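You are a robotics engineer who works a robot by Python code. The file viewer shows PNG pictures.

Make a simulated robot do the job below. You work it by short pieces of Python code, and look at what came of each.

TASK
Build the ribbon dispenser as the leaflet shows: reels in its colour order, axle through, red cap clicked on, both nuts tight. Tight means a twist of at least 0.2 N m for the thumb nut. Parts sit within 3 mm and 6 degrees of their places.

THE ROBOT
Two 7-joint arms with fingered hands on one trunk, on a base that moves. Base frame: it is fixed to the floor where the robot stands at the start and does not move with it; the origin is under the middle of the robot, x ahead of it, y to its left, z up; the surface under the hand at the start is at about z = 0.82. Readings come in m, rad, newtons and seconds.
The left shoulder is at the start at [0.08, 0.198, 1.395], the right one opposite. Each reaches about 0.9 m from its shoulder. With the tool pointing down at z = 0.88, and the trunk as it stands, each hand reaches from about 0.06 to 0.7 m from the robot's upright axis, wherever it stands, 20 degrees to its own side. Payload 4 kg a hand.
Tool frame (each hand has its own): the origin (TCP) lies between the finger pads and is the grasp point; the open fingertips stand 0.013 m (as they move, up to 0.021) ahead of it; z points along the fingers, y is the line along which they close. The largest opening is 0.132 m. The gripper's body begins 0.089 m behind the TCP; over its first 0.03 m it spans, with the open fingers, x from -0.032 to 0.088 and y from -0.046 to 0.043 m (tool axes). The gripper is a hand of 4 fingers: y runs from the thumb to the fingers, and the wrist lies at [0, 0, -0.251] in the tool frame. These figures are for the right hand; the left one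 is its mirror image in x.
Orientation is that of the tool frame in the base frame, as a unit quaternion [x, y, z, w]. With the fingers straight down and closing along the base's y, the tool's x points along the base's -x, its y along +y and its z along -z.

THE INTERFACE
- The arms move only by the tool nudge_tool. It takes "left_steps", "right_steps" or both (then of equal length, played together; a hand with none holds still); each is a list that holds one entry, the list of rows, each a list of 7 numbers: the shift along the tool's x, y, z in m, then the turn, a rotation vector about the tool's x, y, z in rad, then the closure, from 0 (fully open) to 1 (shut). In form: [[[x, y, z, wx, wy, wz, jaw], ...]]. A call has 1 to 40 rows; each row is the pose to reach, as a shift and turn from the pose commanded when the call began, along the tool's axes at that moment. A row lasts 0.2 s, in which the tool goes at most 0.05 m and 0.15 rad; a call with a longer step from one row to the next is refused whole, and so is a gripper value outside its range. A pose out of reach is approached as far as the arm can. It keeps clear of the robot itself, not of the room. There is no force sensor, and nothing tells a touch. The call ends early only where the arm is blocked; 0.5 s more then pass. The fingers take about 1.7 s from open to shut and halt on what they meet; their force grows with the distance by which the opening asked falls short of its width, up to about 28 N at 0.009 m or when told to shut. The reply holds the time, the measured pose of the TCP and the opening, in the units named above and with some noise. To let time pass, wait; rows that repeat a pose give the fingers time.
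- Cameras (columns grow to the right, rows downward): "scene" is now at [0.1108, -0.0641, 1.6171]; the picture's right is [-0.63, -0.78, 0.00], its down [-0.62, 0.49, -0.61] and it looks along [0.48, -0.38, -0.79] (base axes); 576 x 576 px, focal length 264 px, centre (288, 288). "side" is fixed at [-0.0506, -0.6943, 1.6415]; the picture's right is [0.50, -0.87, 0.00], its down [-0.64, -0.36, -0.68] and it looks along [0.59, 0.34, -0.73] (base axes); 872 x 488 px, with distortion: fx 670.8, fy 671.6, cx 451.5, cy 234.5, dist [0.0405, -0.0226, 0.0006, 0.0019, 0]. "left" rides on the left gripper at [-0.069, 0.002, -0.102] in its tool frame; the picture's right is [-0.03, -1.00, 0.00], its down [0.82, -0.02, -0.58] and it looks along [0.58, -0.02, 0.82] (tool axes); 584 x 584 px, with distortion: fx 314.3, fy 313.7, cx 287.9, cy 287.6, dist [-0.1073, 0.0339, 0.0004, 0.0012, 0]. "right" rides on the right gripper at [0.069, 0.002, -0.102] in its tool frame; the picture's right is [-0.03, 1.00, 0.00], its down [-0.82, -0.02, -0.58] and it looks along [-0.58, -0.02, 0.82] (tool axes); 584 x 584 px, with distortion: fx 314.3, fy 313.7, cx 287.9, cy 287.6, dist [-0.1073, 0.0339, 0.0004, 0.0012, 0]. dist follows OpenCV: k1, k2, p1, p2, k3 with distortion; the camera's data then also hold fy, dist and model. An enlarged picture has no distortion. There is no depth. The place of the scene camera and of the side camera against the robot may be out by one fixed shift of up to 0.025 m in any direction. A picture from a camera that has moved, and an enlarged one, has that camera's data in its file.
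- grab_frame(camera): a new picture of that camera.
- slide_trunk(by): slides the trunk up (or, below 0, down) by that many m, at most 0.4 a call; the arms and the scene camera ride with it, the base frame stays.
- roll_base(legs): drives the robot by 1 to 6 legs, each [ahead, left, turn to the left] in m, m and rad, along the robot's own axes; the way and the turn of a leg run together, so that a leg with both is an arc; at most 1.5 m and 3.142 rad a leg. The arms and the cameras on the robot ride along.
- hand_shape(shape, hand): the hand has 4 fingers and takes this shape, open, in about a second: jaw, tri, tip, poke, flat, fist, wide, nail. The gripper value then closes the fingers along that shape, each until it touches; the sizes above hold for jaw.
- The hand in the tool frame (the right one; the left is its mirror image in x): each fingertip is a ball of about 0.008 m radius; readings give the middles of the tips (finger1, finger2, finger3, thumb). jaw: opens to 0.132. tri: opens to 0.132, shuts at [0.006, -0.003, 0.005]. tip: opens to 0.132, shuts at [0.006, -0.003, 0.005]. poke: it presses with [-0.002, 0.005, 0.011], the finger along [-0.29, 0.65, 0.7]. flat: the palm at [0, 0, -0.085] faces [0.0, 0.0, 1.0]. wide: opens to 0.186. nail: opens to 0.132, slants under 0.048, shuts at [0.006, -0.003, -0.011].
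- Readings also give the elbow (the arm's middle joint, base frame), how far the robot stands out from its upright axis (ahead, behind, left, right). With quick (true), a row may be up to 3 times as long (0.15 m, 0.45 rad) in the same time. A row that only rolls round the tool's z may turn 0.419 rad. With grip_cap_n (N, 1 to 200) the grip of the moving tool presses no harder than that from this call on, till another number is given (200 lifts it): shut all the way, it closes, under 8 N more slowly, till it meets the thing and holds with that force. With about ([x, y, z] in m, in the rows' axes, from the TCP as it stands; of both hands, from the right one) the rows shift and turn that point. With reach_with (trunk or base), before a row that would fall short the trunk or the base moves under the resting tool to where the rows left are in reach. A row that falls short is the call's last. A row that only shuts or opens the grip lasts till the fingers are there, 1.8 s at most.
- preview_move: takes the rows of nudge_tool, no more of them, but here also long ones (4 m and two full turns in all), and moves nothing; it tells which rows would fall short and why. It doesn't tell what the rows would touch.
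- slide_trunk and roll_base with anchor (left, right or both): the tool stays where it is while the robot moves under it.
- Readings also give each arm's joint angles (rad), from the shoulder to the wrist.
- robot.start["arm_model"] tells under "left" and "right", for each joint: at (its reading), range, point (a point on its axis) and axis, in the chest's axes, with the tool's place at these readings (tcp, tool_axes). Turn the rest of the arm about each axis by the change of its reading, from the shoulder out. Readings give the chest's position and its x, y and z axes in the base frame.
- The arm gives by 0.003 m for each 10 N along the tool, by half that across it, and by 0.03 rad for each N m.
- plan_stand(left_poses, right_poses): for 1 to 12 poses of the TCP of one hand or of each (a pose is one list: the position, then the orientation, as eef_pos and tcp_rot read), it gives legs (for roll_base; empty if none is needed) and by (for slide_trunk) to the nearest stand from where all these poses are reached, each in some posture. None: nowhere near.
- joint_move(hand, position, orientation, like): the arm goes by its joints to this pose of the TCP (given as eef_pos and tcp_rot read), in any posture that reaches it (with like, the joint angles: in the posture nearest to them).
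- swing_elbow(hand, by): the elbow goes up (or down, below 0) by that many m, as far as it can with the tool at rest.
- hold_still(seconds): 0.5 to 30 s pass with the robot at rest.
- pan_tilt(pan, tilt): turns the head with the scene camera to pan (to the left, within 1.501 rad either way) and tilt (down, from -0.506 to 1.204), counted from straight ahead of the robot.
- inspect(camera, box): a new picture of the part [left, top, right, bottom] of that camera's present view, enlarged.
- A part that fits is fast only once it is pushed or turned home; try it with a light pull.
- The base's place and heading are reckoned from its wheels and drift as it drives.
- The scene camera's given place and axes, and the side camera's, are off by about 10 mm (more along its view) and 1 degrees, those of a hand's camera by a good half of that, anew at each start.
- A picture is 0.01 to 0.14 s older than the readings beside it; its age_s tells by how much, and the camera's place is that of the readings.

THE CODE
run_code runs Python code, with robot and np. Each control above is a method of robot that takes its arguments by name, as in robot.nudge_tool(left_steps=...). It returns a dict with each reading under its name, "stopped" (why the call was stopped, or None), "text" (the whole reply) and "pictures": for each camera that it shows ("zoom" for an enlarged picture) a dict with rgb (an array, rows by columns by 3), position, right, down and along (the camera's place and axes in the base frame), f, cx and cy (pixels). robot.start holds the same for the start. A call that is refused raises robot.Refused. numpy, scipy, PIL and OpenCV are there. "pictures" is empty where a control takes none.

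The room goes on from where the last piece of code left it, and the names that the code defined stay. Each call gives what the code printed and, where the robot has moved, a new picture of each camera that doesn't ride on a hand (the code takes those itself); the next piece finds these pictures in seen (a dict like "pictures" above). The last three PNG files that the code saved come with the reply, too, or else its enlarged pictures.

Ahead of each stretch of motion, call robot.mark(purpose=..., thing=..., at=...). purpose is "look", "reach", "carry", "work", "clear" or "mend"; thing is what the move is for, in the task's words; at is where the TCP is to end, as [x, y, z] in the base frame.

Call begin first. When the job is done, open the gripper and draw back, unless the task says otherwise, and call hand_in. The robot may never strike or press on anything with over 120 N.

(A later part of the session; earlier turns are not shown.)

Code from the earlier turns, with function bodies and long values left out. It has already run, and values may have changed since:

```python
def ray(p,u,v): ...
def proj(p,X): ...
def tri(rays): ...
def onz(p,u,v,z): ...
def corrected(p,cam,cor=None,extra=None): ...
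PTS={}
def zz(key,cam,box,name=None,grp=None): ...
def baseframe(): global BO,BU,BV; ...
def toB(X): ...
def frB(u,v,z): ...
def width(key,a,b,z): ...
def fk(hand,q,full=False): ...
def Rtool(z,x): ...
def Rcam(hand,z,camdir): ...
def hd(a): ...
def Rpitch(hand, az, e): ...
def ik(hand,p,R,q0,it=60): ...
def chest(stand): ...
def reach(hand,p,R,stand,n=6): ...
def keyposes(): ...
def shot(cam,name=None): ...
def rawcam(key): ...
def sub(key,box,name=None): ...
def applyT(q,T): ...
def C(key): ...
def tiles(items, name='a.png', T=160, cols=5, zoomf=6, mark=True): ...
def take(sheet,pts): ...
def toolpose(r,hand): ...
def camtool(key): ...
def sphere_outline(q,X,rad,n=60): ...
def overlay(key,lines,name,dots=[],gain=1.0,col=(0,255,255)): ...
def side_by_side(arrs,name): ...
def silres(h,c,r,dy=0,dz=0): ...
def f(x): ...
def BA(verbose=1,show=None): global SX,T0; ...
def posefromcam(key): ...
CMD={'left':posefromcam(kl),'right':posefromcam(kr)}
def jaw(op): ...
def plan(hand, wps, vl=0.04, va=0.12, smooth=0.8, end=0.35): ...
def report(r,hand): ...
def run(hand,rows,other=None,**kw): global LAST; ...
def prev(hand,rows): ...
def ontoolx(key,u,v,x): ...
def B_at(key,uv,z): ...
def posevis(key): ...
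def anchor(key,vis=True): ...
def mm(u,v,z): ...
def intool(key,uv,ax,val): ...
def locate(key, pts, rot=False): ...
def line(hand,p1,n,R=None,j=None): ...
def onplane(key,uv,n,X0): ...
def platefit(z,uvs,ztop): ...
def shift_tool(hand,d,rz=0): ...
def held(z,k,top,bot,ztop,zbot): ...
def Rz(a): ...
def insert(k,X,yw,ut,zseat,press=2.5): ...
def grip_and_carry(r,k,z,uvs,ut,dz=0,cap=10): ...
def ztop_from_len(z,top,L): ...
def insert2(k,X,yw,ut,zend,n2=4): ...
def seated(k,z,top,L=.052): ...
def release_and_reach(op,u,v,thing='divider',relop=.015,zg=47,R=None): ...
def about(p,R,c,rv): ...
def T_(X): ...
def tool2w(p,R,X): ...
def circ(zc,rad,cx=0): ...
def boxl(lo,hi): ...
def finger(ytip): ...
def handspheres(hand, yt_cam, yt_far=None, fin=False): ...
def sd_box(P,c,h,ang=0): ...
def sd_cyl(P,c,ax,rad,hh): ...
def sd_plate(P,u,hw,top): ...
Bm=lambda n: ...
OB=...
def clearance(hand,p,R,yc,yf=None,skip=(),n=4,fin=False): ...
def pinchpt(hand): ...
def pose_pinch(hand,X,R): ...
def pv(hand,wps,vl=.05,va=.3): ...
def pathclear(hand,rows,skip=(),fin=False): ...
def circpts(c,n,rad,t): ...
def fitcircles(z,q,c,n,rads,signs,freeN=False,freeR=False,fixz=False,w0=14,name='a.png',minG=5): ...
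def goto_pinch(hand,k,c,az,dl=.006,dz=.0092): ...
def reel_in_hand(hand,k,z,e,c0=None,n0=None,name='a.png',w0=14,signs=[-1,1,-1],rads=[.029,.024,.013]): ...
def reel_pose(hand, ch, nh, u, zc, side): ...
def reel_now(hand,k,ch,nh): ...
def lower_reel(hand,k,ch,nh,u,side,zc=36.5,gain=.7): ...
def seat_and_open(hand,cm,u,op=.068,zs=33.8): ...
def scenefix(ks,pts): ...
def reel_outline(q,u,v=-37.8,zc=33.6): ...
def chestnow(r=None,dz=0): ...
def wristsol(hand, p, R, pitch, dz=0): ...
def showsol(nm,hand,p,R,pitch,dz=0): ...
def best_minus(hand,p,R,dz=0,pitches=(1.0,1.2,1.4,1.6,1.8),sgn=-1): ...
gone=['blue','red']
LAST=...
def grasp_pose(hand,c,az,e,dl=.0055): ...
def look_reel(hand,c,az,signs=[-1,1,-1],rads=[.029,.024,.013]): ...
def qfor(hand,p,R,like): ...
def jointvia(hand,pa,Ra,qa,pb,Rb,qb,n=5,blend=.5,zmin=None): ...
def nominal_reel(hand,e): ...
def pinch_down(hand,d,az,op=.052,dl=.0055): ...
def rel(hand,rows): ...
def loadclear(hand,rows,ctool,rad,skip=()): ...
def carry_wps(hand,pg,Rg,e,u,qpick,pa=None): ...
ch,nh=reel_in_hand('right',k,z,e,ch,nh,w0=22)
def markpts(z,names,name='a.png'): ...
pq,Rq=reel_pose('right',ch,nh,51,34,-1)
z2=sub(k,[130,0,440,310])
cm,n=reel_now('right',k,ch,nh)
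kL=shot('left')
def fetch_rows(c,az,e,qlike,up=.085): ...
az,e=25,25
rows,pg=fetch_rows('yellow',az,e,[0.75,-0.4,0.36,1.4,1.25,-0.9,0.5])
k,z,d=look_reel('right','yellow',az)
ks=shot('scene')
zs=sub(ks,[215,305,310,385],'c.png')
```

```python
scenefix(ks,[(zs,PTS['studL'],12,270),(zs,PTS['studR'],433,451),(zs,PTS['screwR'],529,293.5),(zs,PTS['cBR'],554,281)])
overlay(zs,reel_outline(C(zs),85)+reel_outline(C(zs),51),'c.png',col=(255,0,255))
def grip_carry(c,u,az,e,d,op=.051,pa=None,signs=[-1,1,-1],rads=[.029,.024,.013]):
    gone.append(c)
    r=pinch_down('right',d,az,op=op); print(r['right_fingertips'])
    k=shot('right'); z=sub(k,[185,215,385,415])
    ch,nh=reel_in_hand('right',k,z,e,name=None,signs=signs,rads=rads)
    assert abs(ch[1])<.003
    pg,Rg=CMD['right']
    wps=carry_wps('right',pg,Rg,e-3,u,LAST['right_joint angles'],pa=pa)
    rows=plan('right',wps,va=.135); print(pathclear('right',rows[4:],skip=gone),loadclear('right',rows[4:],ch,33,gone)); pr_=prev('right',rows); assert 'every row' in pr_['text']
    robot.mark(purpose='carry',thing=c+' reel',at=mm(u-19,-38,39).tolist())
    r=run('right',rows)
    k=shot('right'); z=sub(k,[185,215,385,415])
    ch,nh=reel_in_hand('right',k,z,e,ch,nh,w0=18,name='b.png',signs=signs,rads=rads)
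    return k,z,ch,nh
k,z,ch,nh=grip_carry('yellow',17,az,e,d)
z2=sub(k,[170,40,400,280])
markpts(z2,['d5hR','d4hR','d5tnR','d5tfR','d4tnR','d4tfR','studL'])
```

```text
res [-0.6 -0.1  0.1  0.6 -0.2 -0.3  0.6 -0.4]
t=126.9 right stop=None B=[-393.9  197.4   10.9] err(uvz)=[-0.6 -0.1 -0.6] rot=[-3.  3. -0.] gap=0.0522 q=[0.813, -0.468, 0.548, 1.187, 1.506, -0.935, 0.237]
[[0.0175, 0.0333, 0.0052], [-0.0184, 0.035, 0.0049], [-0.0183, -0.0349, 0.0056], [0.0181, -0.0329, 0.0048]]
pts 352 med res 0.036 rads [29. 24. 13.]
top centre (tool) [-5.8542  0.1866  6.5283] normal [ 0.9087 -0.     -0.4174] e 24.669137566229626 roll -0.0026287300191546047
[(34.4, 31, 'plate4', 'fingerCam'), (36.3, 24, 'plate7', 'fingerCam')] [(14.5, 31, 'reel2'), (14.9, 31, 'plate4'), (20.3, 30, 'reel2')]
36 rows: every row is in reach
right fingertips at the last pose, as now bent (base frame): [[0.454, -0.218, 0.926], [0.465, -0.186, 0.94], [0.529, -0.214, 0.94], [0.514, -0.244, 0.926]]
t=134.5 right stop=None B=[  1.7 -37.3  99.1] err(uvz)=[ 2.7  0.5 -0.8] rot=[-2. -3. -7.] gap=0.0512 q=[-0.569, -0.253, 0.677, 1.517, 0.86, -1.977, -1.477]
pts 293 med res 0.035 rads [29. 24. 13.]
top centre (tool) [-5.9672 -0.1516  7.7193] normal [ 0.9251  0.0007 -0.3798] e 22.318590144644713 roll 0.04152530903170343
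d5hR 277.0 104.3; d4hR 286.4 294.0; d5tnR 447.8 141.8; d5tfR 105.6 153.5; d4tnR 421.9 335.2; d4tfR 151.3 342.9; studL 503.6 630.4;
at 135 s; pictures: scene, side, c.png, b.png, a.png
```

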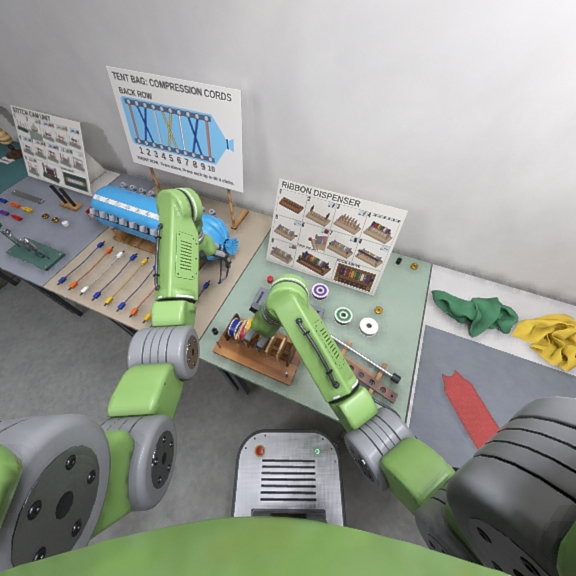

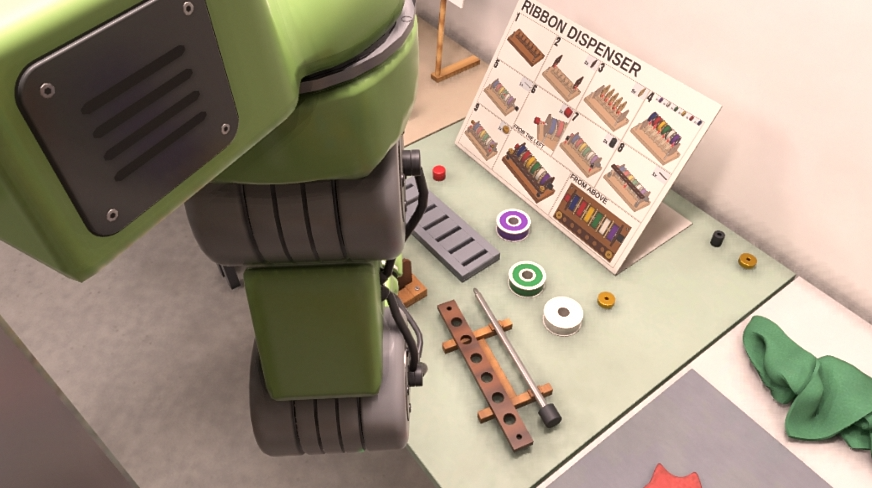

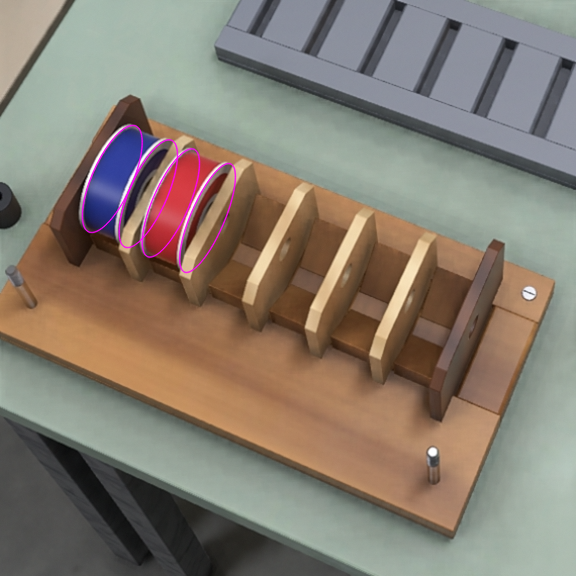

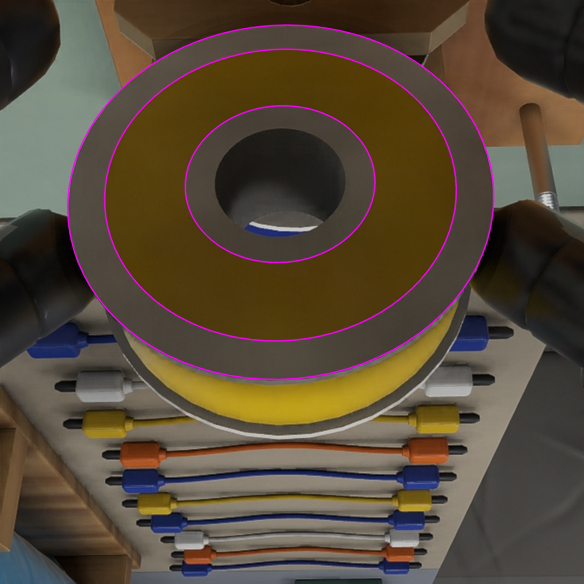

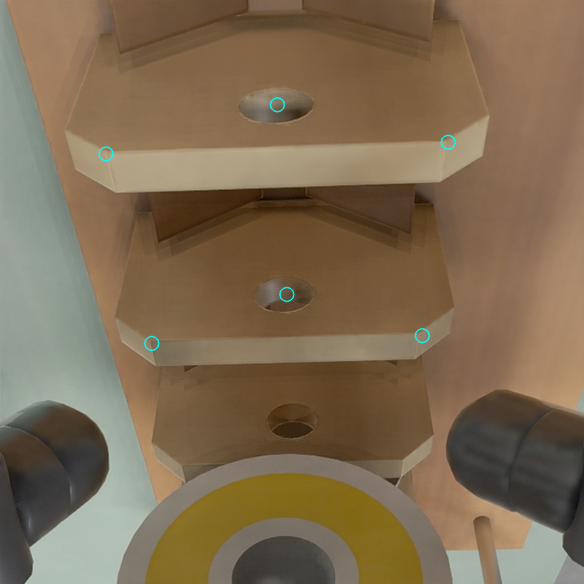

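```python
locate(k,[(z2,'d5hR',276,106),(z2,'d4hR',283.5,295),(z2,'d5tfR',108,153),(z2,'d5tnR',446,142),(z2,'d4tfR',151,341),(z2,'d4tnR',419,334),(z2,'d3hR',293,421)])
cm,n=reel_now('right',k,ch,nh)
r=lower_reel('right',k,ch,nh,17,-1,zc=36.5,gain=.6)
k=shot('right'); z=sub(k,[185,215,385,415],'c.png')
z2=sub(k,[130,0,440,310])
markpts(z2,['d6hR','d5hR','d4hR','d5tnR','d5tfR','d4tnR','d4tfR'])
```

```text
res [ 0.2 -0.7  2.1 -1.5 -1.7  0.9 -0.6  0.5  0.5  1.   1.1  0.5 -1.  -1.2] extra [ 0.1  0.6 -1.   0.6  0.5 -0.3] TCP [  1.8 -37.3  99.9]
reel middle [ 20.7 -37.1  94.9] axis (v,z) deg [-0.1  0.5]
6 rows: every row is in reach
right fingertips at the last pose, as now bent (base frame): [[0.453, -0.22, 0.868], [0.465, -0.189, 0.881], [0.527, -0.215, 0.882], [0.513, -0.245, 0.868]]
t=136.2 right stop=None B=[ -0.9 -38.2  40.5] err(uvz)=[ 1.  -0.3 -0.8] rot=[-5.  3.  2.] gap=0.0516 q=[-0.56, -0.236, 0.546, 1.47, 0.759, -1.749, -1.641]
d6hR 253.5 80.3; d5hR 273.8 353.7; d4hR 283.9 489.0; d5tnR 455.4 417.0; d5tfR 89.8 423.4; d4tnR 416.8 545.6; d4tfR 150.2 549.1;
at 136 s; pictures: scene, side, c.png, a.png
```

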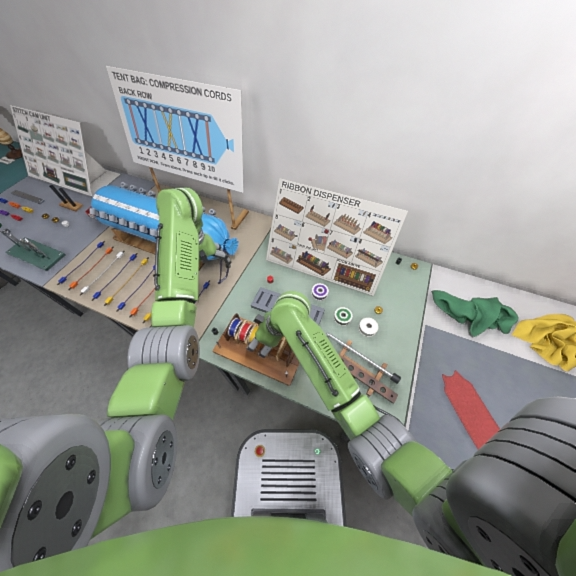

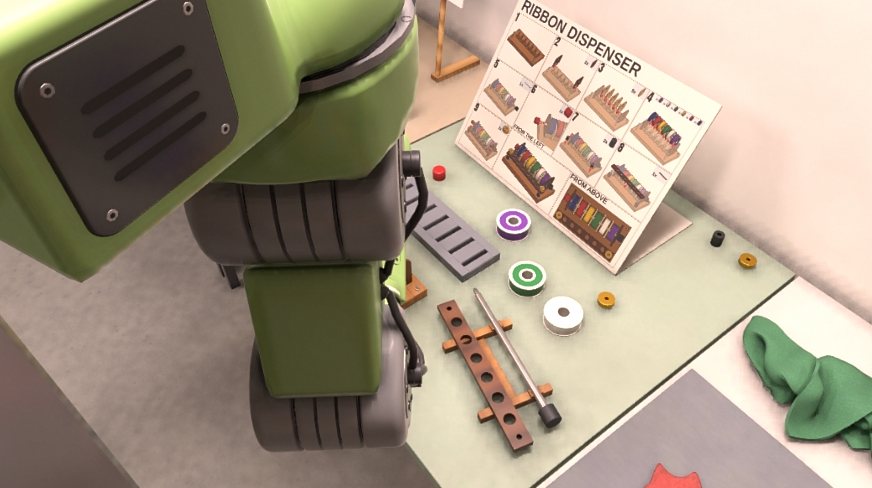

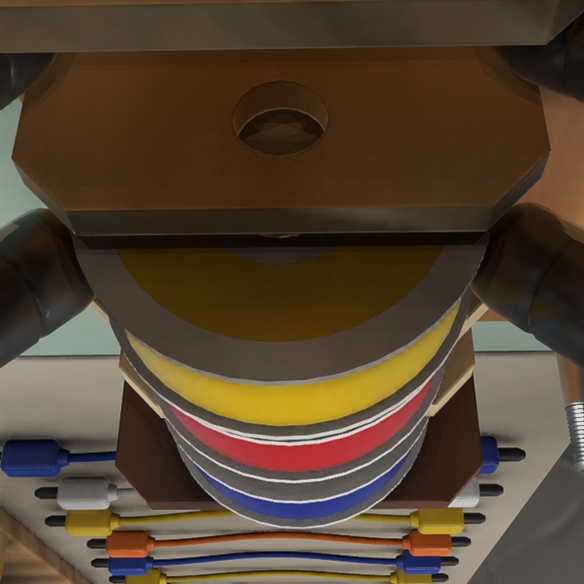

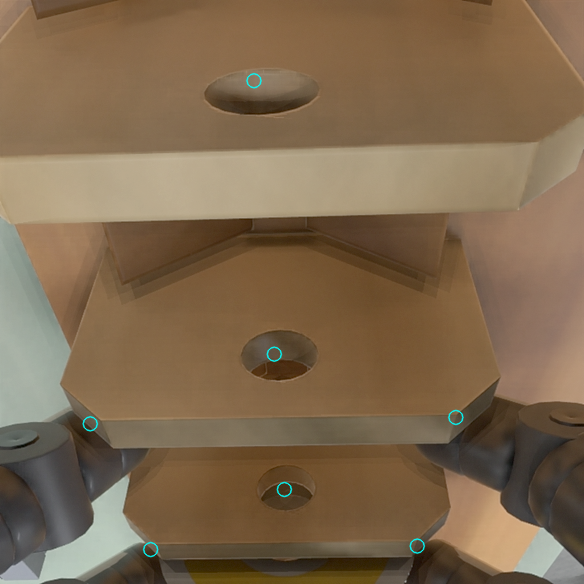

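```python
locate(k,[(z2,'d5hR',279.5,355),(z2,'d6hR',262,92),(z2,'d4hR',285.5,488),(z2,'d5tfR',101,418),(z2,'d5tnR',454,416),(z2,'d4tfR',154,544),(z2,'d4tnR',416,541)])
cm,n=reel_now('right',k,ch,nh)
r=seat_and_open('right',cm,17,zs=34.2)
OB['reel3']=lambda P:sd_cyl(P,np.array([17,-37.8,33.6]),(1,0,0),29,10.5)
az,e=72,28
rows,pg=fetch_rows('green',az,e,[0.48,-0.27,0.53,1.06,1.51,-1.45,0.33])
print(clearance('right',*grasp_pose('right','green',az,e),45,skip=gone+['green'],fin=True))
robot.mark(purpose='reach',thing='green reel',at=pg.tolist())
r=run('right',rows)
k,z,d=look_reel('right','green',az)
ks=shot('scene'); zs=sub(ks,[215,305,310,385],'c.png')
```

```text
res [-1.4 -1.3 -0.6 -0.1  1.1 -1.8 -0.9  2.8  0.2 -0.7  2.1  0.4  0.6  0.4] extra [-0.6  0.9 -2.5  0.4  1.1 -1.7] TCP [ -1.8 -37.4  41.9]
reel middle [ 17.2 -37.3  37. ] axis (v,z) deg [ 0.3 -0. ]
shift [-0.2 -0.5 -2.8]
t=137.0 right stop=None B=[ -2.7 -37.4  38.5] err(uvz)=[-0.6  1.1 -0. ] rot=[-8.  4.  2.] gap=0.0511 q=[-0.56, -0.234, 0.543, 1.466, 0.754, -1.74, -1.646]
t=138.2 right stop=None B=[ -2.6 -37.6  38.5] err(uvz)=[-0.5  0.8 -0. ] rot=[-6.  3.  0.] gap=0.0674 q=[-0.56, -0.234, 0.543, 1.466, 0.754, -1.738, -1.646]
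[(7.4, 30, 'green', 'fingerFar'), (8.2, 29, 'green', 'fingerFar')]
33 rows: every row is in reach
right fingertips at the last pose, as now bent (base frame): [[0.622, -0.5, 0.87], [0.61, -0.512, 0.838], [0.548, -0.458, 0.838], [0.559, -0.445, 0.87]]
[(1.1, 'table', 'fingerFar'), (8.3, 'white', 'fin'), (10.4, 'stand', 'fingerFar'), (15.1, 'axle', 'fingerFar')]
t=145.3 right stop=None B=[-207.7  149.9   16.1] err(uvz)=[-0.2 -0.7 -2.7] rot=[-2.  7. -4.] gap=0.0755 q=[0.497, -0.332, 0.705, 0.922, 1.576, -1.491, 0.278]
pts 360 med res 0.034 rads [29. 24. 13.]
pinch - top centre (along,side,z) [-5.7  0.8 -4.4]
at 145 s; pictures: scene, side, a.png, c.png
```

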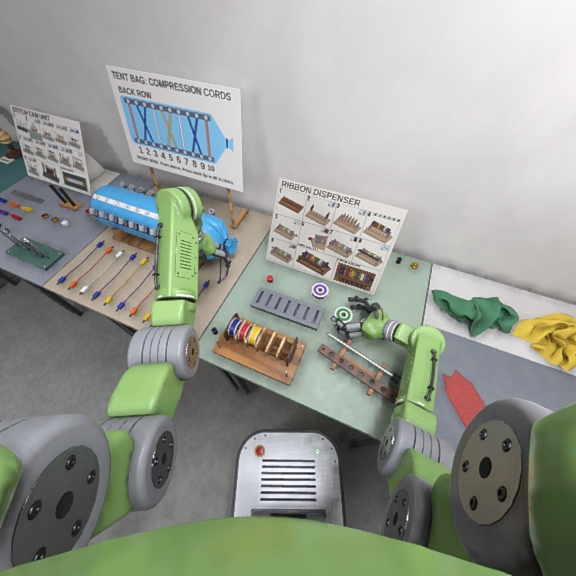

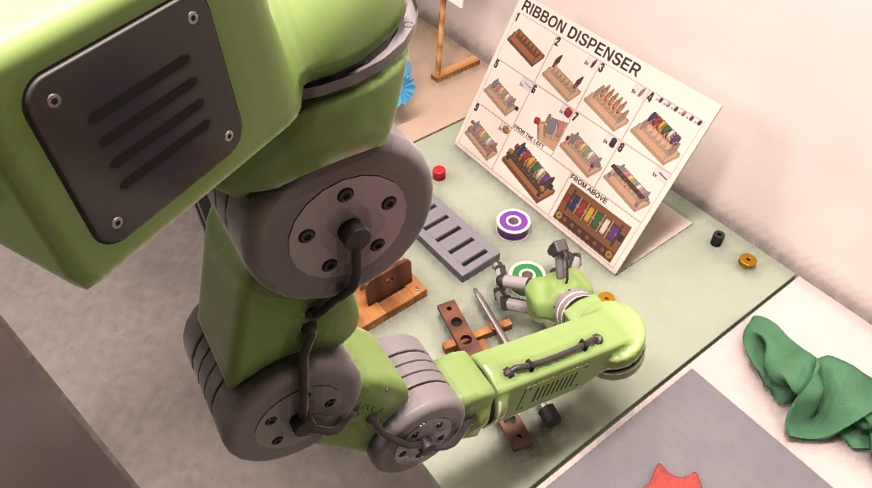

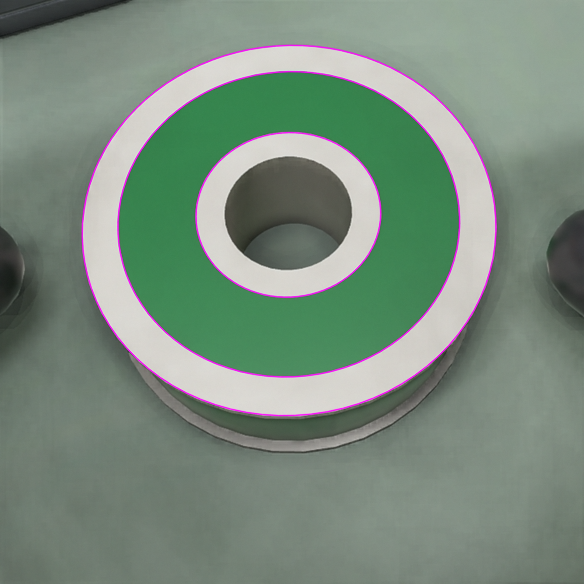

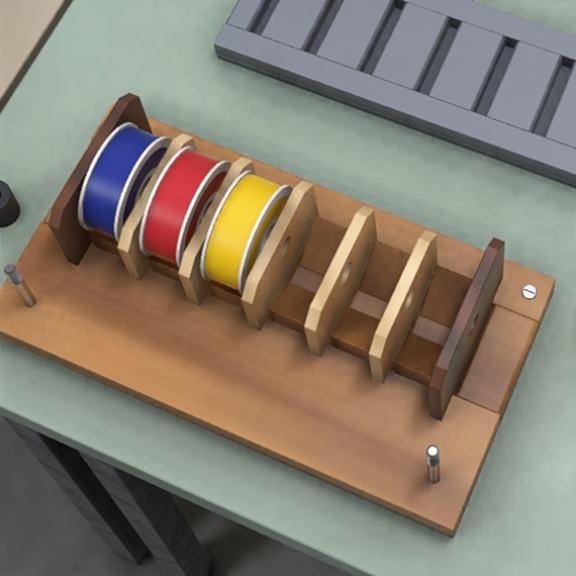

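```python
k,z,ch,nh=grip_carry('green',-17,az,e,d)
z2=sub(k,[170,40,400,280])
markpts(z2,['d6hR','d5hR','d6tnR','d6tfR','d5tnR','d5tfR','d4hR'])
```

```text
t=147.1 right stop=None B=[-207.8  151.5   12.4] err(uvz)=[-0.2  0.2 -0.6] rot=[-3.  6. -5.] gap=0.0518 q=[0.497, -0.312, 0.688, 0.904, 1.576, -1.48, 0.258]
[[0.0182, 0.0332, 0.0044], [-0.0173, 0.0344, 0.0056], [-0.0185, -0.0349, 0.0065], [0.0178, -0.0327, 0.0047]]
pts 356 med res 0.034 rads [29. 24. 13.]
top centre (tool) [-6.5317 -0.022   6.1935] normal [ 0.8861  0.0021 -0.4635] e 27.612347417390037 roll 0.12077635689051913
[(32.5, 26, 'plate5', 'fingerCam'), (33.1, 18, 'plate7', 'fingerCam')] [(13.9, 26, 'reel3'), (15.0, 26, 'plate5'), (19.9, 25, 'reel3')]
31 rows: every row is in reach
right fingertips at the last pose, as now bent (base frame): [[0.44, -0.25, 0.924], [0.451, -0.219, 0.939], [0.515, -0.246, 0.939], [0.501, -0.275, 0.924]]
t=153.8 right stop=None B=[-35.3 -38.7  97.2] err(uvz)=[-0.4 -0.9 -1.7] rot=[1. 4. 1.] gap=0.0509 q=[-0.478, -0.401, 0.702, 1.634, 0.902, -1.927, -1.59]
pts 304 med res 0.035 rads [29. 24. 13.]
top centre (tool) [-6.4697  0.0846  6.5524] normal [ 0.9036 -0.0026 -0.4283] e 25.359676709449246 roll -0.1477090487319716
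d6hR 266.7 103.7; d5hR 278.1 291.7; d6tnR 441.7 149.2; d6tfR 90.3 160.1; d5tnR 415.0 337.8; d5tfR 141.0 345.0; d4hR 285.5 414.7;
at 154 s; pictures: scene, side, b.png, a.png
```

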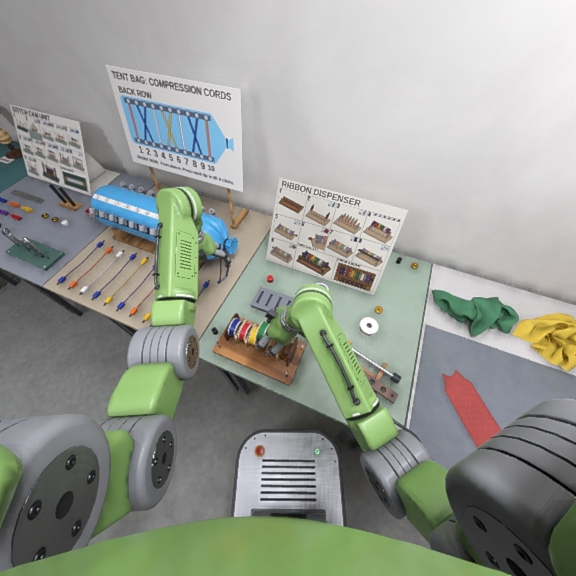

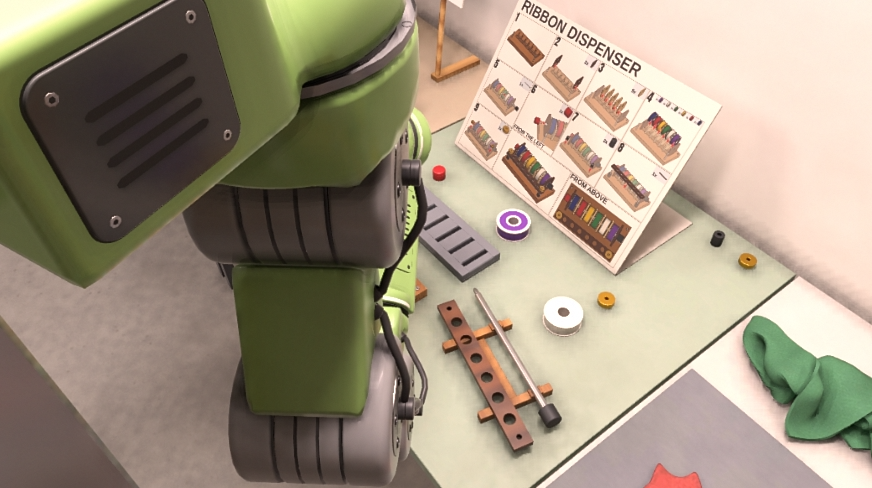

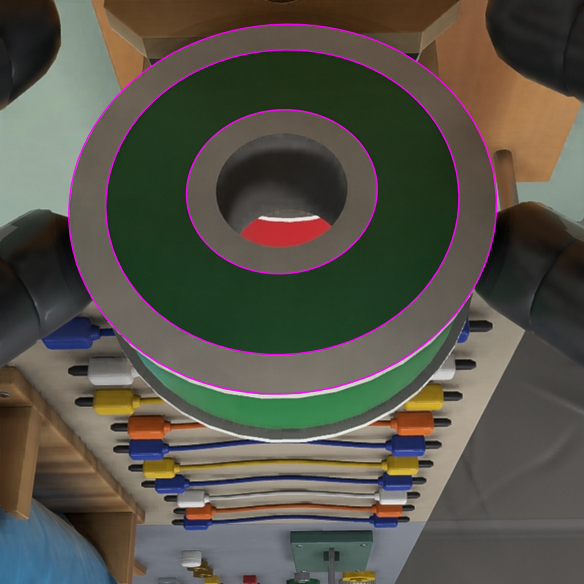

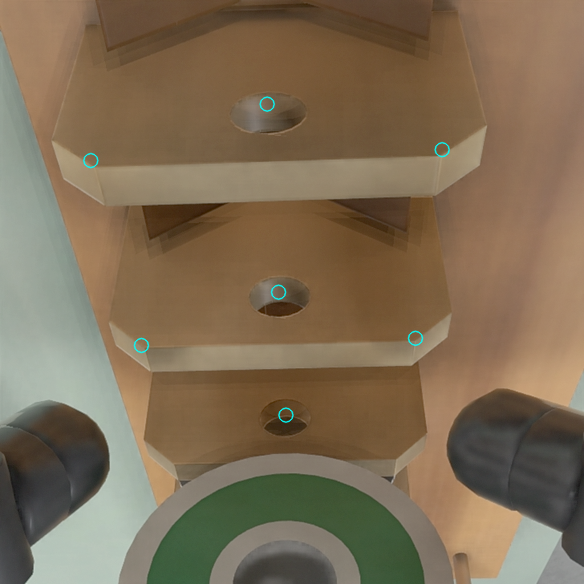

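```python
locate(k,[(z2,'d6hR',268,113),(z2,'d5hR',279.5,296.5),(z2,'d6tfR',97,167),(z2,'d6tnR',440,156),(z2,'d5tfR',146,348),(z2,'d5tnR',414,340),(z2,'d4hR',285,417)])
cm,n=reel_now('right',k,ch,nh)
pq,Rq=reel_pose('right',ch,nh,-17,34,-1); print(clearance('right',pq,Rq,33.3,35))
r=lower_reel('right',k,ch,nh,-17,-1,zc=36.5,gain=.7)
k=shot('right'); z=sub(k,[185,215,385,415],'c.png')
z2=sub(k,[130,0,440,310])
markpts(z2,['d7hR','d6hR','d5hR','d6tnR','d6tfR','d5tnR','d5tfR'])
```

```text
res [ 0.7 -1.  -0.  -1.1 -0.9  0.7  0.1  1.  -1.3 -0.   0.2  0.9  1.5 -0.8] extra [-0.2  0.4 -2.2  0.7  0.1  0.3] TCP [-35.6 -38.4  98.7]
reel middle [-16.5 -38.6  95.5] axis (v,z) deg [0.2 0.1]
[(1.1, 'wedge5-1', 'fingerCam'), (1.2, 'wedge51', 'fingerCam'), (1.9, 'plate6', 'fingerCam'), (3.7, 'plate5', 'fingerFar')]
6 rows: every row is in reach
right fingertips at the last pose, as now bent (base frame): [[0.44, -0.25, 0.865], [0.452, -0.22, 0.881], [0.515, -0.247, 0.881], [0.501, -0.276, 0.865]]
t=155.5 right stop=None B=[-36.7 -37.   38.8] err(uvz)=[-0.5  0.8 -0.8] rot=[ 1. -2.  2.] gap=0.051 q=[-0.473, -0.365, 0.574, 1.562, 0.808, -1.716, -1.74]
d7hR 237.9 109.9; d6hR 265.1 369.7; d5hR 278.3 494.6; d6tnR 446.5 437.3; d6tfR 81.8 446.2; d5tnR 410.1 552.2; d5tfR 146.2 557.7;
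at 155 s; pictures: scene, side, c.png, a.png
```

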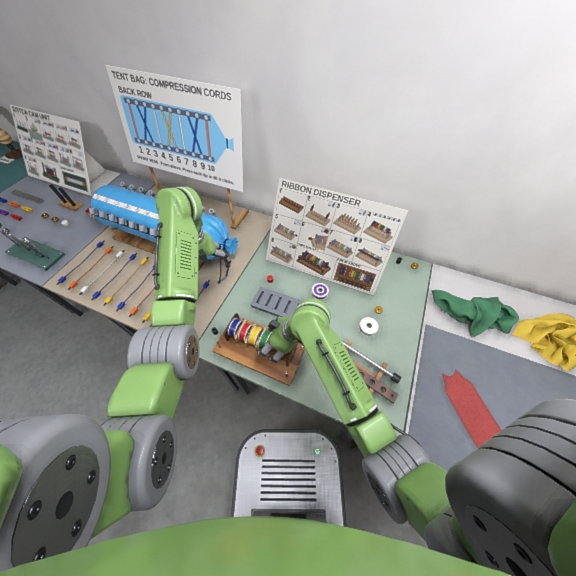

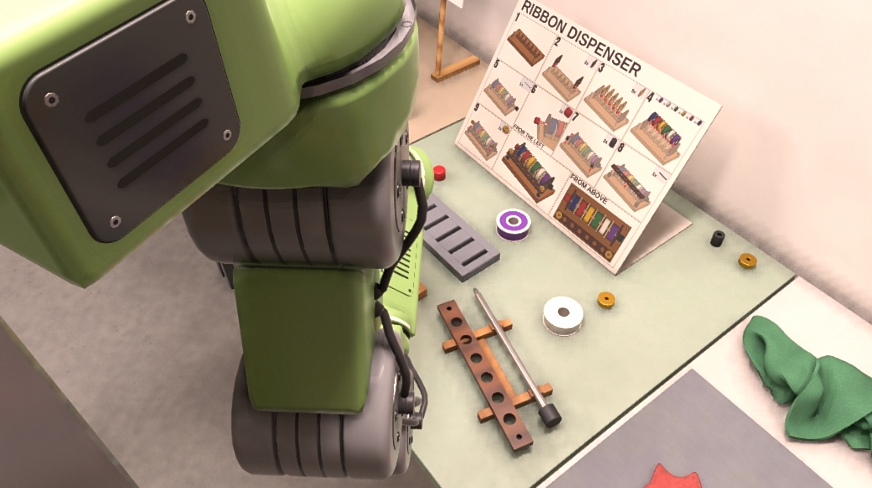

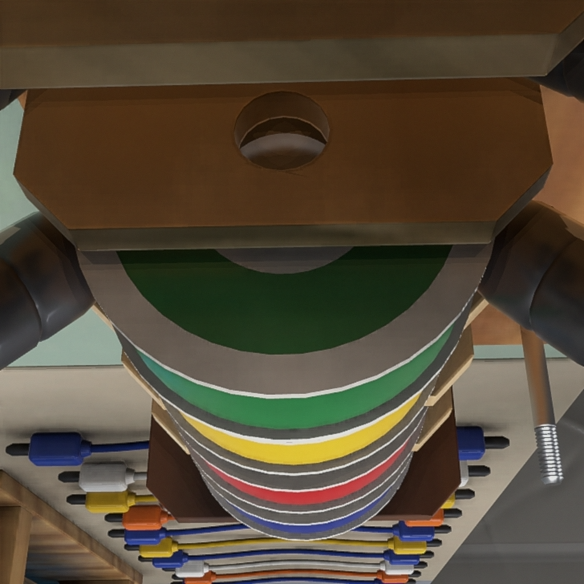

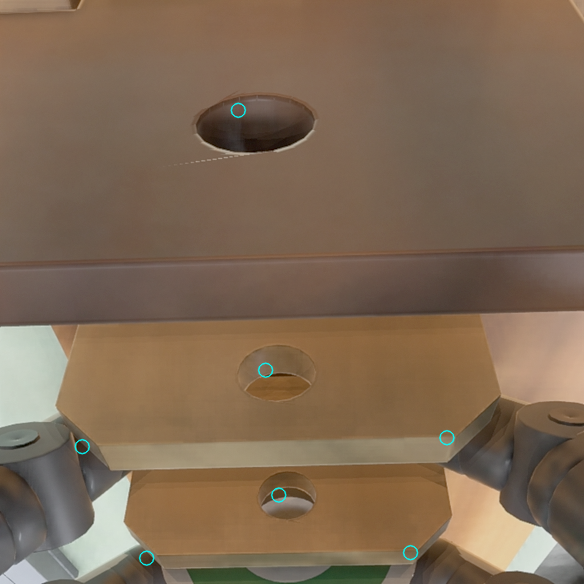

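```python
locate(k,[(z2,'d6hR',277,373),(z2,'d7hR',255,123),(z2,'d5hR',287,495),(z2,'d6tfR',98,445),(z2,'d6tnR',452,436),(z2,'d5tfR',155,556),(z2,'d5tnR',416,551)])
cm,n=reel_now('right',k,ch,nh)
r=seat_and_open('right',cm,-17,zs=34.4)
OB['reel4']=lambda P:sd_cyl(P,np.array([-17,-37.8,33.6]),(1,0,0),29,10.5)
az,e=54,20
rows,pg=fetch_rows('white',az,e,[0.71,-0.34,0.39,1.32,1.5,-1.44,0.37])
print(clearance('right',*grasp_pose('right','white',az,e),45,skip=gone+['white'],fin=True))
robot.mark(purpose='reach',thing='white reel',at=pg.tolist())
r=run('right',rows)
k,z,d=look_reel('right','white',az,signs=[-1,1],rads=[.029,.009])
ks=shot('scene'); zs=sub(ks,[215,305,310,385],'c.png')
```

```text
res [-1.4 -1.2 -0.2 -0.4 -1.2 -1.1 -0.   1.4  1.1  1.7  1.8 -0.3 -0.4 -0.5] extra [-1.5  0.4 -2.1  0.6 -0.1 -0.3] TCP [-37.1 -37.5  40.5]
reel middle [-17.9 -37.6  37.3] axis (v,z) deg [0.1 0. ]
shift [ 0.9 -0.2 -2.9]
t=156.3 right stop=None B=[-35.3 -37.9  36.5] err(uvz)=[-0.1  0.  -0.2] rot=[ 1. -2.  3.] gap=0.0511 q=[-0.475, -0.356, 0.567, 1.553, 0.803, -1.703, -1.745]
t=157.7 right stop=None B=[-35.4 -37.7  36.3] err(uvz)=[-0.1  0.2 -0.4] rot=[ 1. -2.  2.] gap=0.0674 q=[-0.475, -0.356, 0.567, 1.553, 0.803, -1.703, -1.745]
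[(7.4, 31, 'white', 'fingerFar'), (8.3, 30, 'white', 'fingerFar')]
34 rows: every row is in reach
right fingertips at the last pose, as now bent (base frame): [[0.571, -0.591, 0.873], [0.561, -0.597, 0.839], [0.518, -0.526, 0.839], [0.528, -0.518, 0.873]]
[(1.1, 'table', 'fingerFar'), (14.2, 'axle', 'fingerFar'), (17.2, 'stand', 'fingerFar'), (22.8, 'nut1', 'fingerFar')]
t=165.1 right stop=None B=[-296.8  142.1   19.4] err(uvz)=[-1.  -0.7  0.2] rot=[-8.  2.  1.] gap=0.0748 q=[0.789, -0.464, 0.661, 1.011, 1.744, -1.468, 0.138]
pts 240 med res 0.033 rads [29.  9.]
pinch - top centre (along,side,z) [-6.4  0.  -2. ]
at 165 s; pictures: scene, side, a.png, c.png
```

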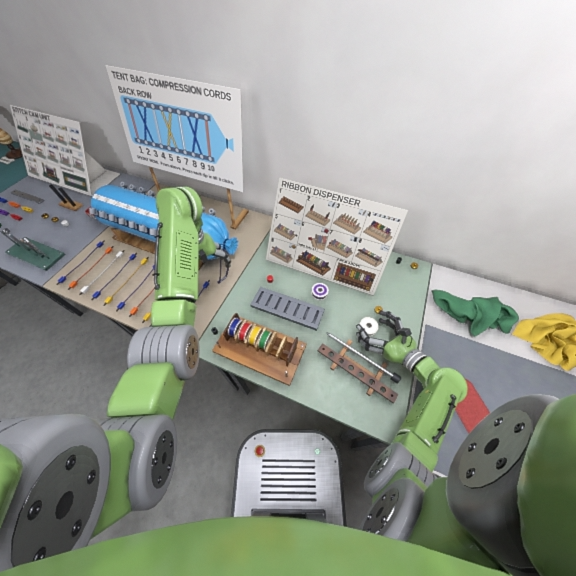

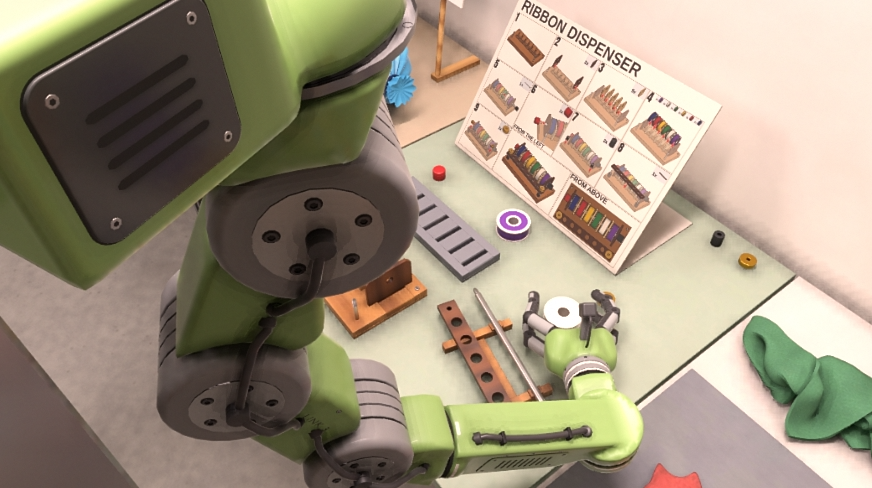

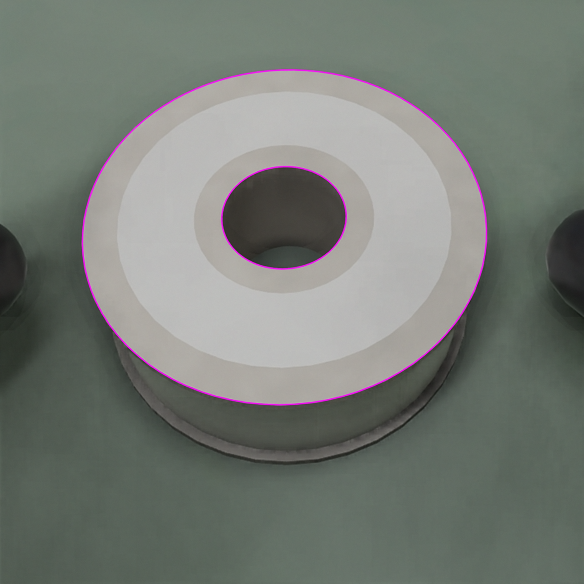

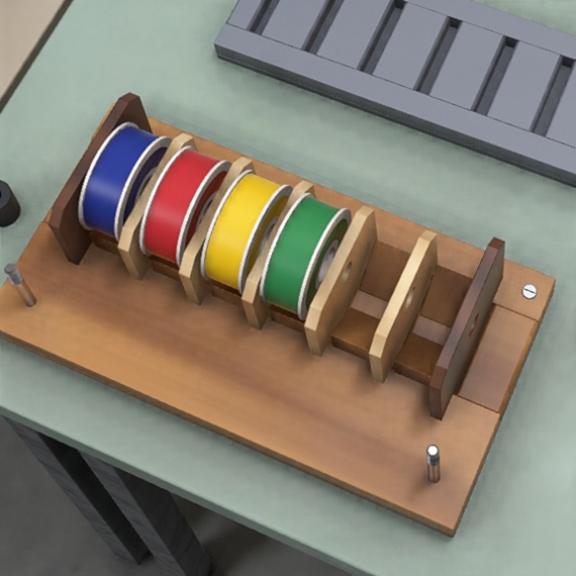

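```python
k,z,ch,nh=grip_carry('white',-51,az,e,d,op=.052,signs=[0,1],rads=[.029,.009])
z2=sub(k,[150,20,420,290])
markpts(z2,['d7hR','d6hR','d7tnR','d7tfR','d6tnR','d6tfR','d5hR'])
```

```text
t=166.8 right stop=None B=[-296.5  142.3   10.4] err(uvz)=[-1.5 -1.1 -0.6] rot=[-8.  2.  1.] gap=0.0512 q=[0.785, -0.44, 0.637, 0.984, 1.749, -1.457, 0.11]
[[0.0188, 0.0331, 0.0059], [-0.0182, 0.0346, 0.0053], [-0.0179, -0.0354, 0.0059], [0.0186, -0.0323, 0.0048]]
pts 230 med res 0.031 rads [29.  9.]
top centre (tool) [-5.4811  0.035   7.5087] normal [ 0.9413  0.0063 -0.3374] e 19.719978615843356 roll 0.36345158660386434
[(28.8, 28, 'plate7', 'fingerCam'), (36.0, 27, 'plate7', 'fingerCam')] [(14.8, 28, 'plate6'), (14.8, 28, 'reel4'), (20.7, 27, 'reel4')]
33 rows: every row is in reach
right fingertips at the last pose, as now bent (base frame): [[0.426, -0.282, 0.929], [0.438, -0.25, 0.94], [0.503, -0.277, 0.939], [0.487, -0.308, 0.929]]
t=173.8 right stop=None B=[-69.1 -37.3 101.6] err(uvz)=[0.1 0.5 0.1] rot=[-5.  0. -5.] gap=0.0515 q=[-0.482, -0.391, 0.714, 1.665, 0.946, -2.176, -1.443]
pts 168 med res 0.025 rads [29.  9.]
top centre (tool) [-6.0411  0.003   9.4413] normal [ 0.9787  0.007  -0.205 ] e 11.827646256960936 roll 0.4015490847685062
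d7hR 275.9 170.9; d6hR 284.6 329.2; d7tnR 454.5 214.7; d7tfR 93.8 227.1; d6tnR 397.8 360.1; d6tfR 170.5 366.6; d5hR 290.7 440.0;
at 174 s; pictures: scene, side, b.png, a.png
```

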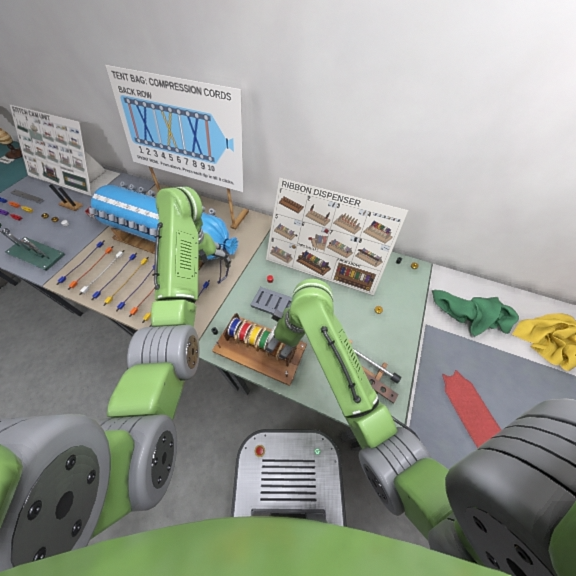

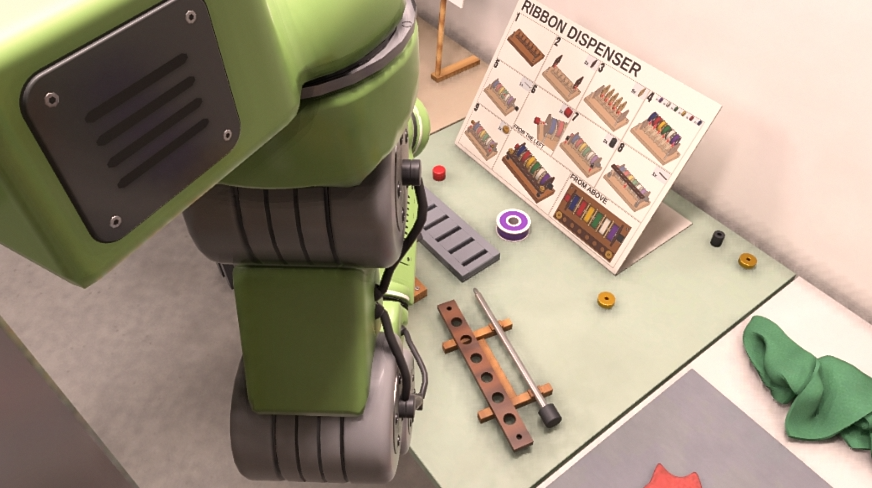

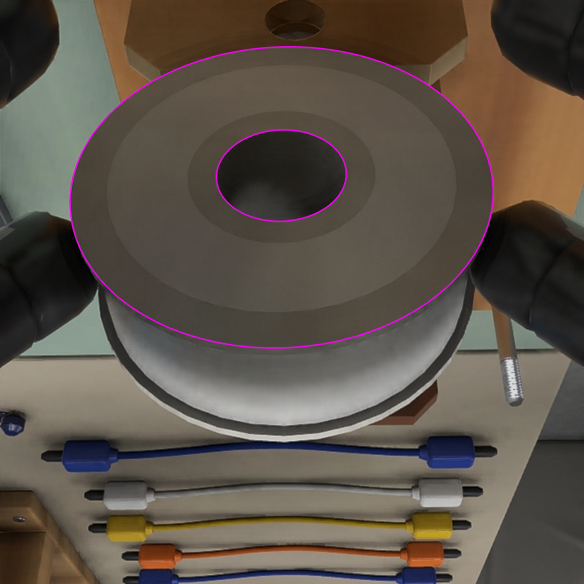

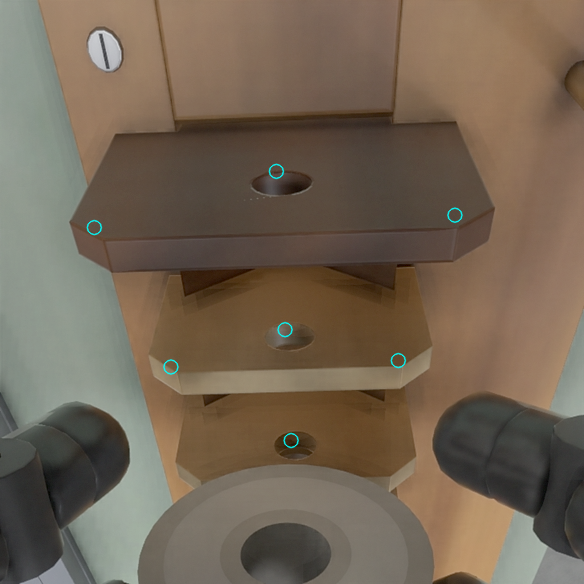

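```python
locate(k,[(z2,'screwR',105,49),(z2,'d7hR',281,183),(z2,'d6hR',290,337),(z2,'d6tfR',180,373),(z2,'d6tnR',400,367),(z2,'d5hR',295,445),(z,'studL',515,401)])
cm,n=reel_now('right',k,ch,nh)
pq,Rq=reel_pose('right',ch,nh,-51,34,-1); print(clearance('right',pq,Rq,33.3,35))
r=lower_reel('right',k,ch,nh,-51,-1,zc=36.5,gain=.7)
k=shot('right'); z=sub(k,[185,215,385,415],'c.png')
z2=sub(k,[100,0,470,370])
markpts(z2,['screwR','d7hR','d6hR','d7tnR','d7tfR','d6tnR','d6tfR'])
```

```text
res [ 1.7  1.3  0.6 -1.3 -0.9 -0.9 -3.2  0.4  1.2  0.1 -0.5 -0.3  0.8  0.5] extra [-1.1 -1.  -1.9 -0.6  0.4  0.2] TCP [-69.5 -37.3 102.1]
reel middle [-50.5 -37.1  95.8] axis (v,z) deg [-0.6 -5. ]
[(0.0, 'plate7', 'fingerCam'), (5.0, 'plate5', 'fingerFar'), (5.4, 'plate6', 'fingerFar'), (8.4, 'wedge6-1', 'fingerCam')]
6 rows: every row is in reach
right fingertips at the last pose, as now bent (base frame): [[0.425, -0.282, 0.872], [0.438, -0.25, 0.881], [0.501, -0.276, 0.881], [0.488, -0.309, 0.873]]
t=175.3 right stop=None B=[-69.8 -36.8  44.6] err(uvz)=[-0.5  1.   0.1] rot=[ 2. -0.  3.] gap=0.0513 q=[-0.513, -0.309, 0.604, 1.543, 0.827, -2.065, -1.52]
screwR 111.6 146.2; d7hR 276.2 272.7; d6hR 282.7 401.4; d7tnR 461.9 331.0; d7tfR 84.6 337.3; d6tnR 391.5 438.9; d6tfR 172.4 442.4;
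at 175 s; pictures: scene, side, c.png, a.png
```

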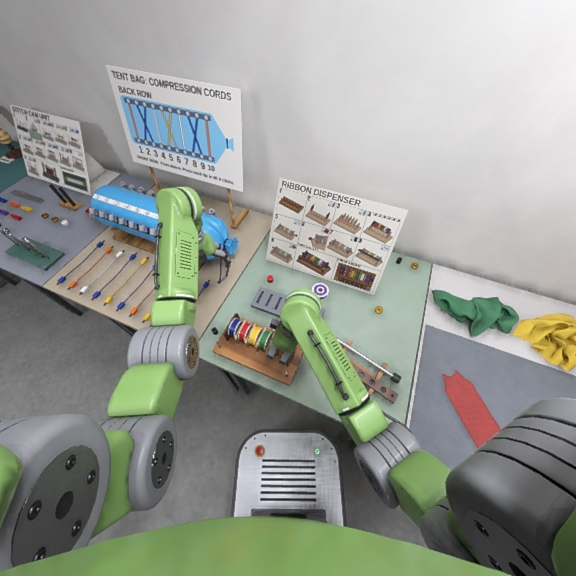

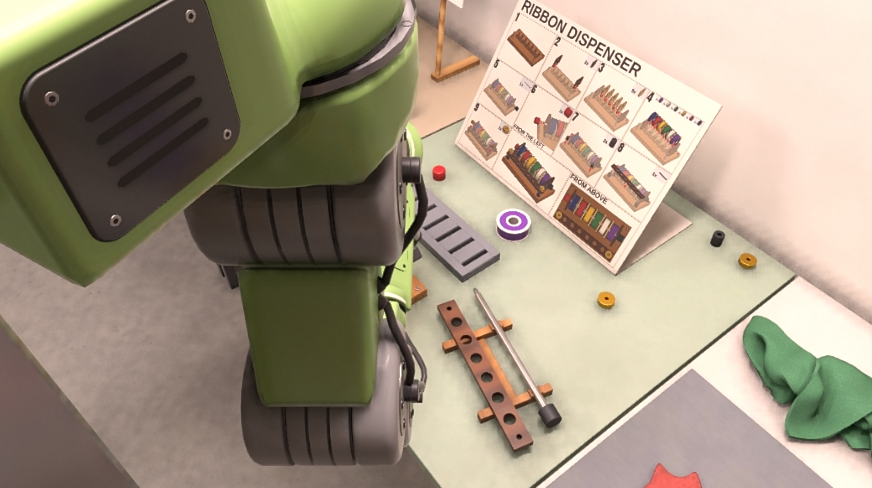

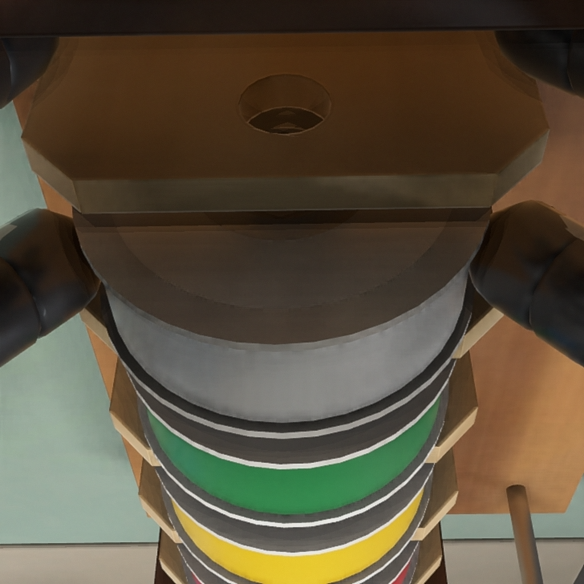

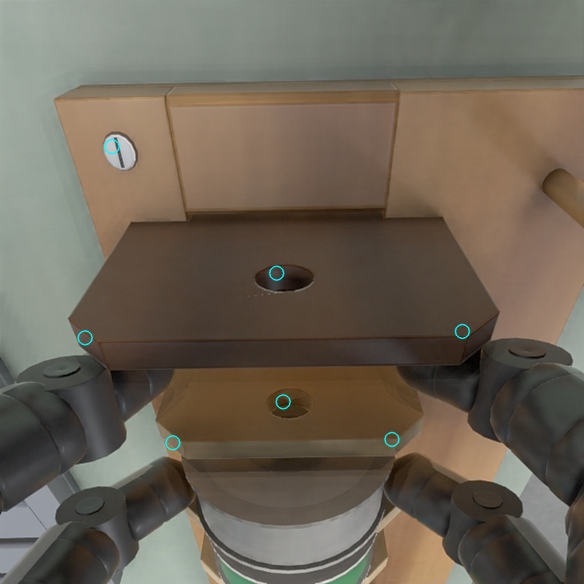

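```python
locate(k,[(z2,'screwR',120.5,151),(z2,'cBR',54,99),(z2,'d7hR',285,278),(z2,'d6hR',289,403),(z2,'d6tfR',182,442),(z2,'d6tnR',395,439)])
cm,n=reel_now('right',k,ch,nh)
r=seat_and_open('right',cm,-51,zs=34.4)
OB['reel5']=lambda P:sd_cyl(P,np.array([-51,-37.8,33.6]),(1,0,0),29,10.5)
az,e=-11,28
rows,pg=fetch_rows('purple',az,e,[-0.53,0.0,0.6,0.62,-0.82,-1.2,-2.7])
print(clearance('right',*grasp_pose('right','purple',az,e),45,skip=gone+['purple'],fin=True))
robot.mark(purpose='reach',thing='purple reel',at=pg.tolist())
r=run('right',rows)
k,z,d=look_reel('right','purple',az)
ks=shot('scene'); zs=sub(ks,[215,305,310,385],'c.png')
```

```text
res [ 0.9  0.7  0.1 -0.  -1.  -1.4 -0.2 -0.5 -1.2  0.9  1.3  0.5] extra [-1.5 -0.1 -1.8 -0.3  0.  -0.1] TCP [-69.3 -37.1  45.3]
reel middle [-50.9 -37.3  37.3] axis (v,z) deg [ 0.4 -0. ]
shift [-0.1 -0.5 -2.9]
t=176.0 right stop=None B=[-68.6 -38.4  40.2] err(uvz)=[ 0.9 -0.1 -1.4] rot=[ 2. -0.  3.] gap=0.0516 q=[-0.517, -0.305, 0.597, 1.539, 0.819, -2.053, -1.527]
t=176.8 right stop=None B=[-68.5 -38.4  40.5] err(uvz)=[ 1.  -0.2 -1.1] rot=[ 2. -0.  3.] gap=0.066 q=[-0.517, -0.305, 0.597, 1.541, 0.82, -2.051, -1.527]
[(7.8, 18, 'purple', 'fingerFar'), (8.6, 17, 'purple', 'fingerFar')]
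21 rows: every row is in reach
right fingertips at the last pose, as now bent (base frame): [[0.667, -0.45, 0.869], [0.652, -0.44, 0.837], [0.698, -0.371, 0.838], [0.712, -0.381, 0.869]]
[(1.1, 'table', 'fingerFar'), (6.7, 'rack', 'fingerFar'), (22.0, 'reel5', 'wrist'), (29.0, 'plate7', 'wrist')]
t=182.0 right stop=None B=[-102.6  209.7   17.7] err(uvz)=[ 0.3 -1.1 -1.1] rot=[4. 2. 3.] gap=0.0747 q=[-0.55, 0.157, 0.148, 1.044, -0.775, -1.276, -2.786]
pts 360 med res 0.034 rads [29. 24. 13.]
pinch - top centre (along,side,z) [-6.7  1.3 -4.1]
at 182 s; pictures: scene, side, a.png, c.png
```

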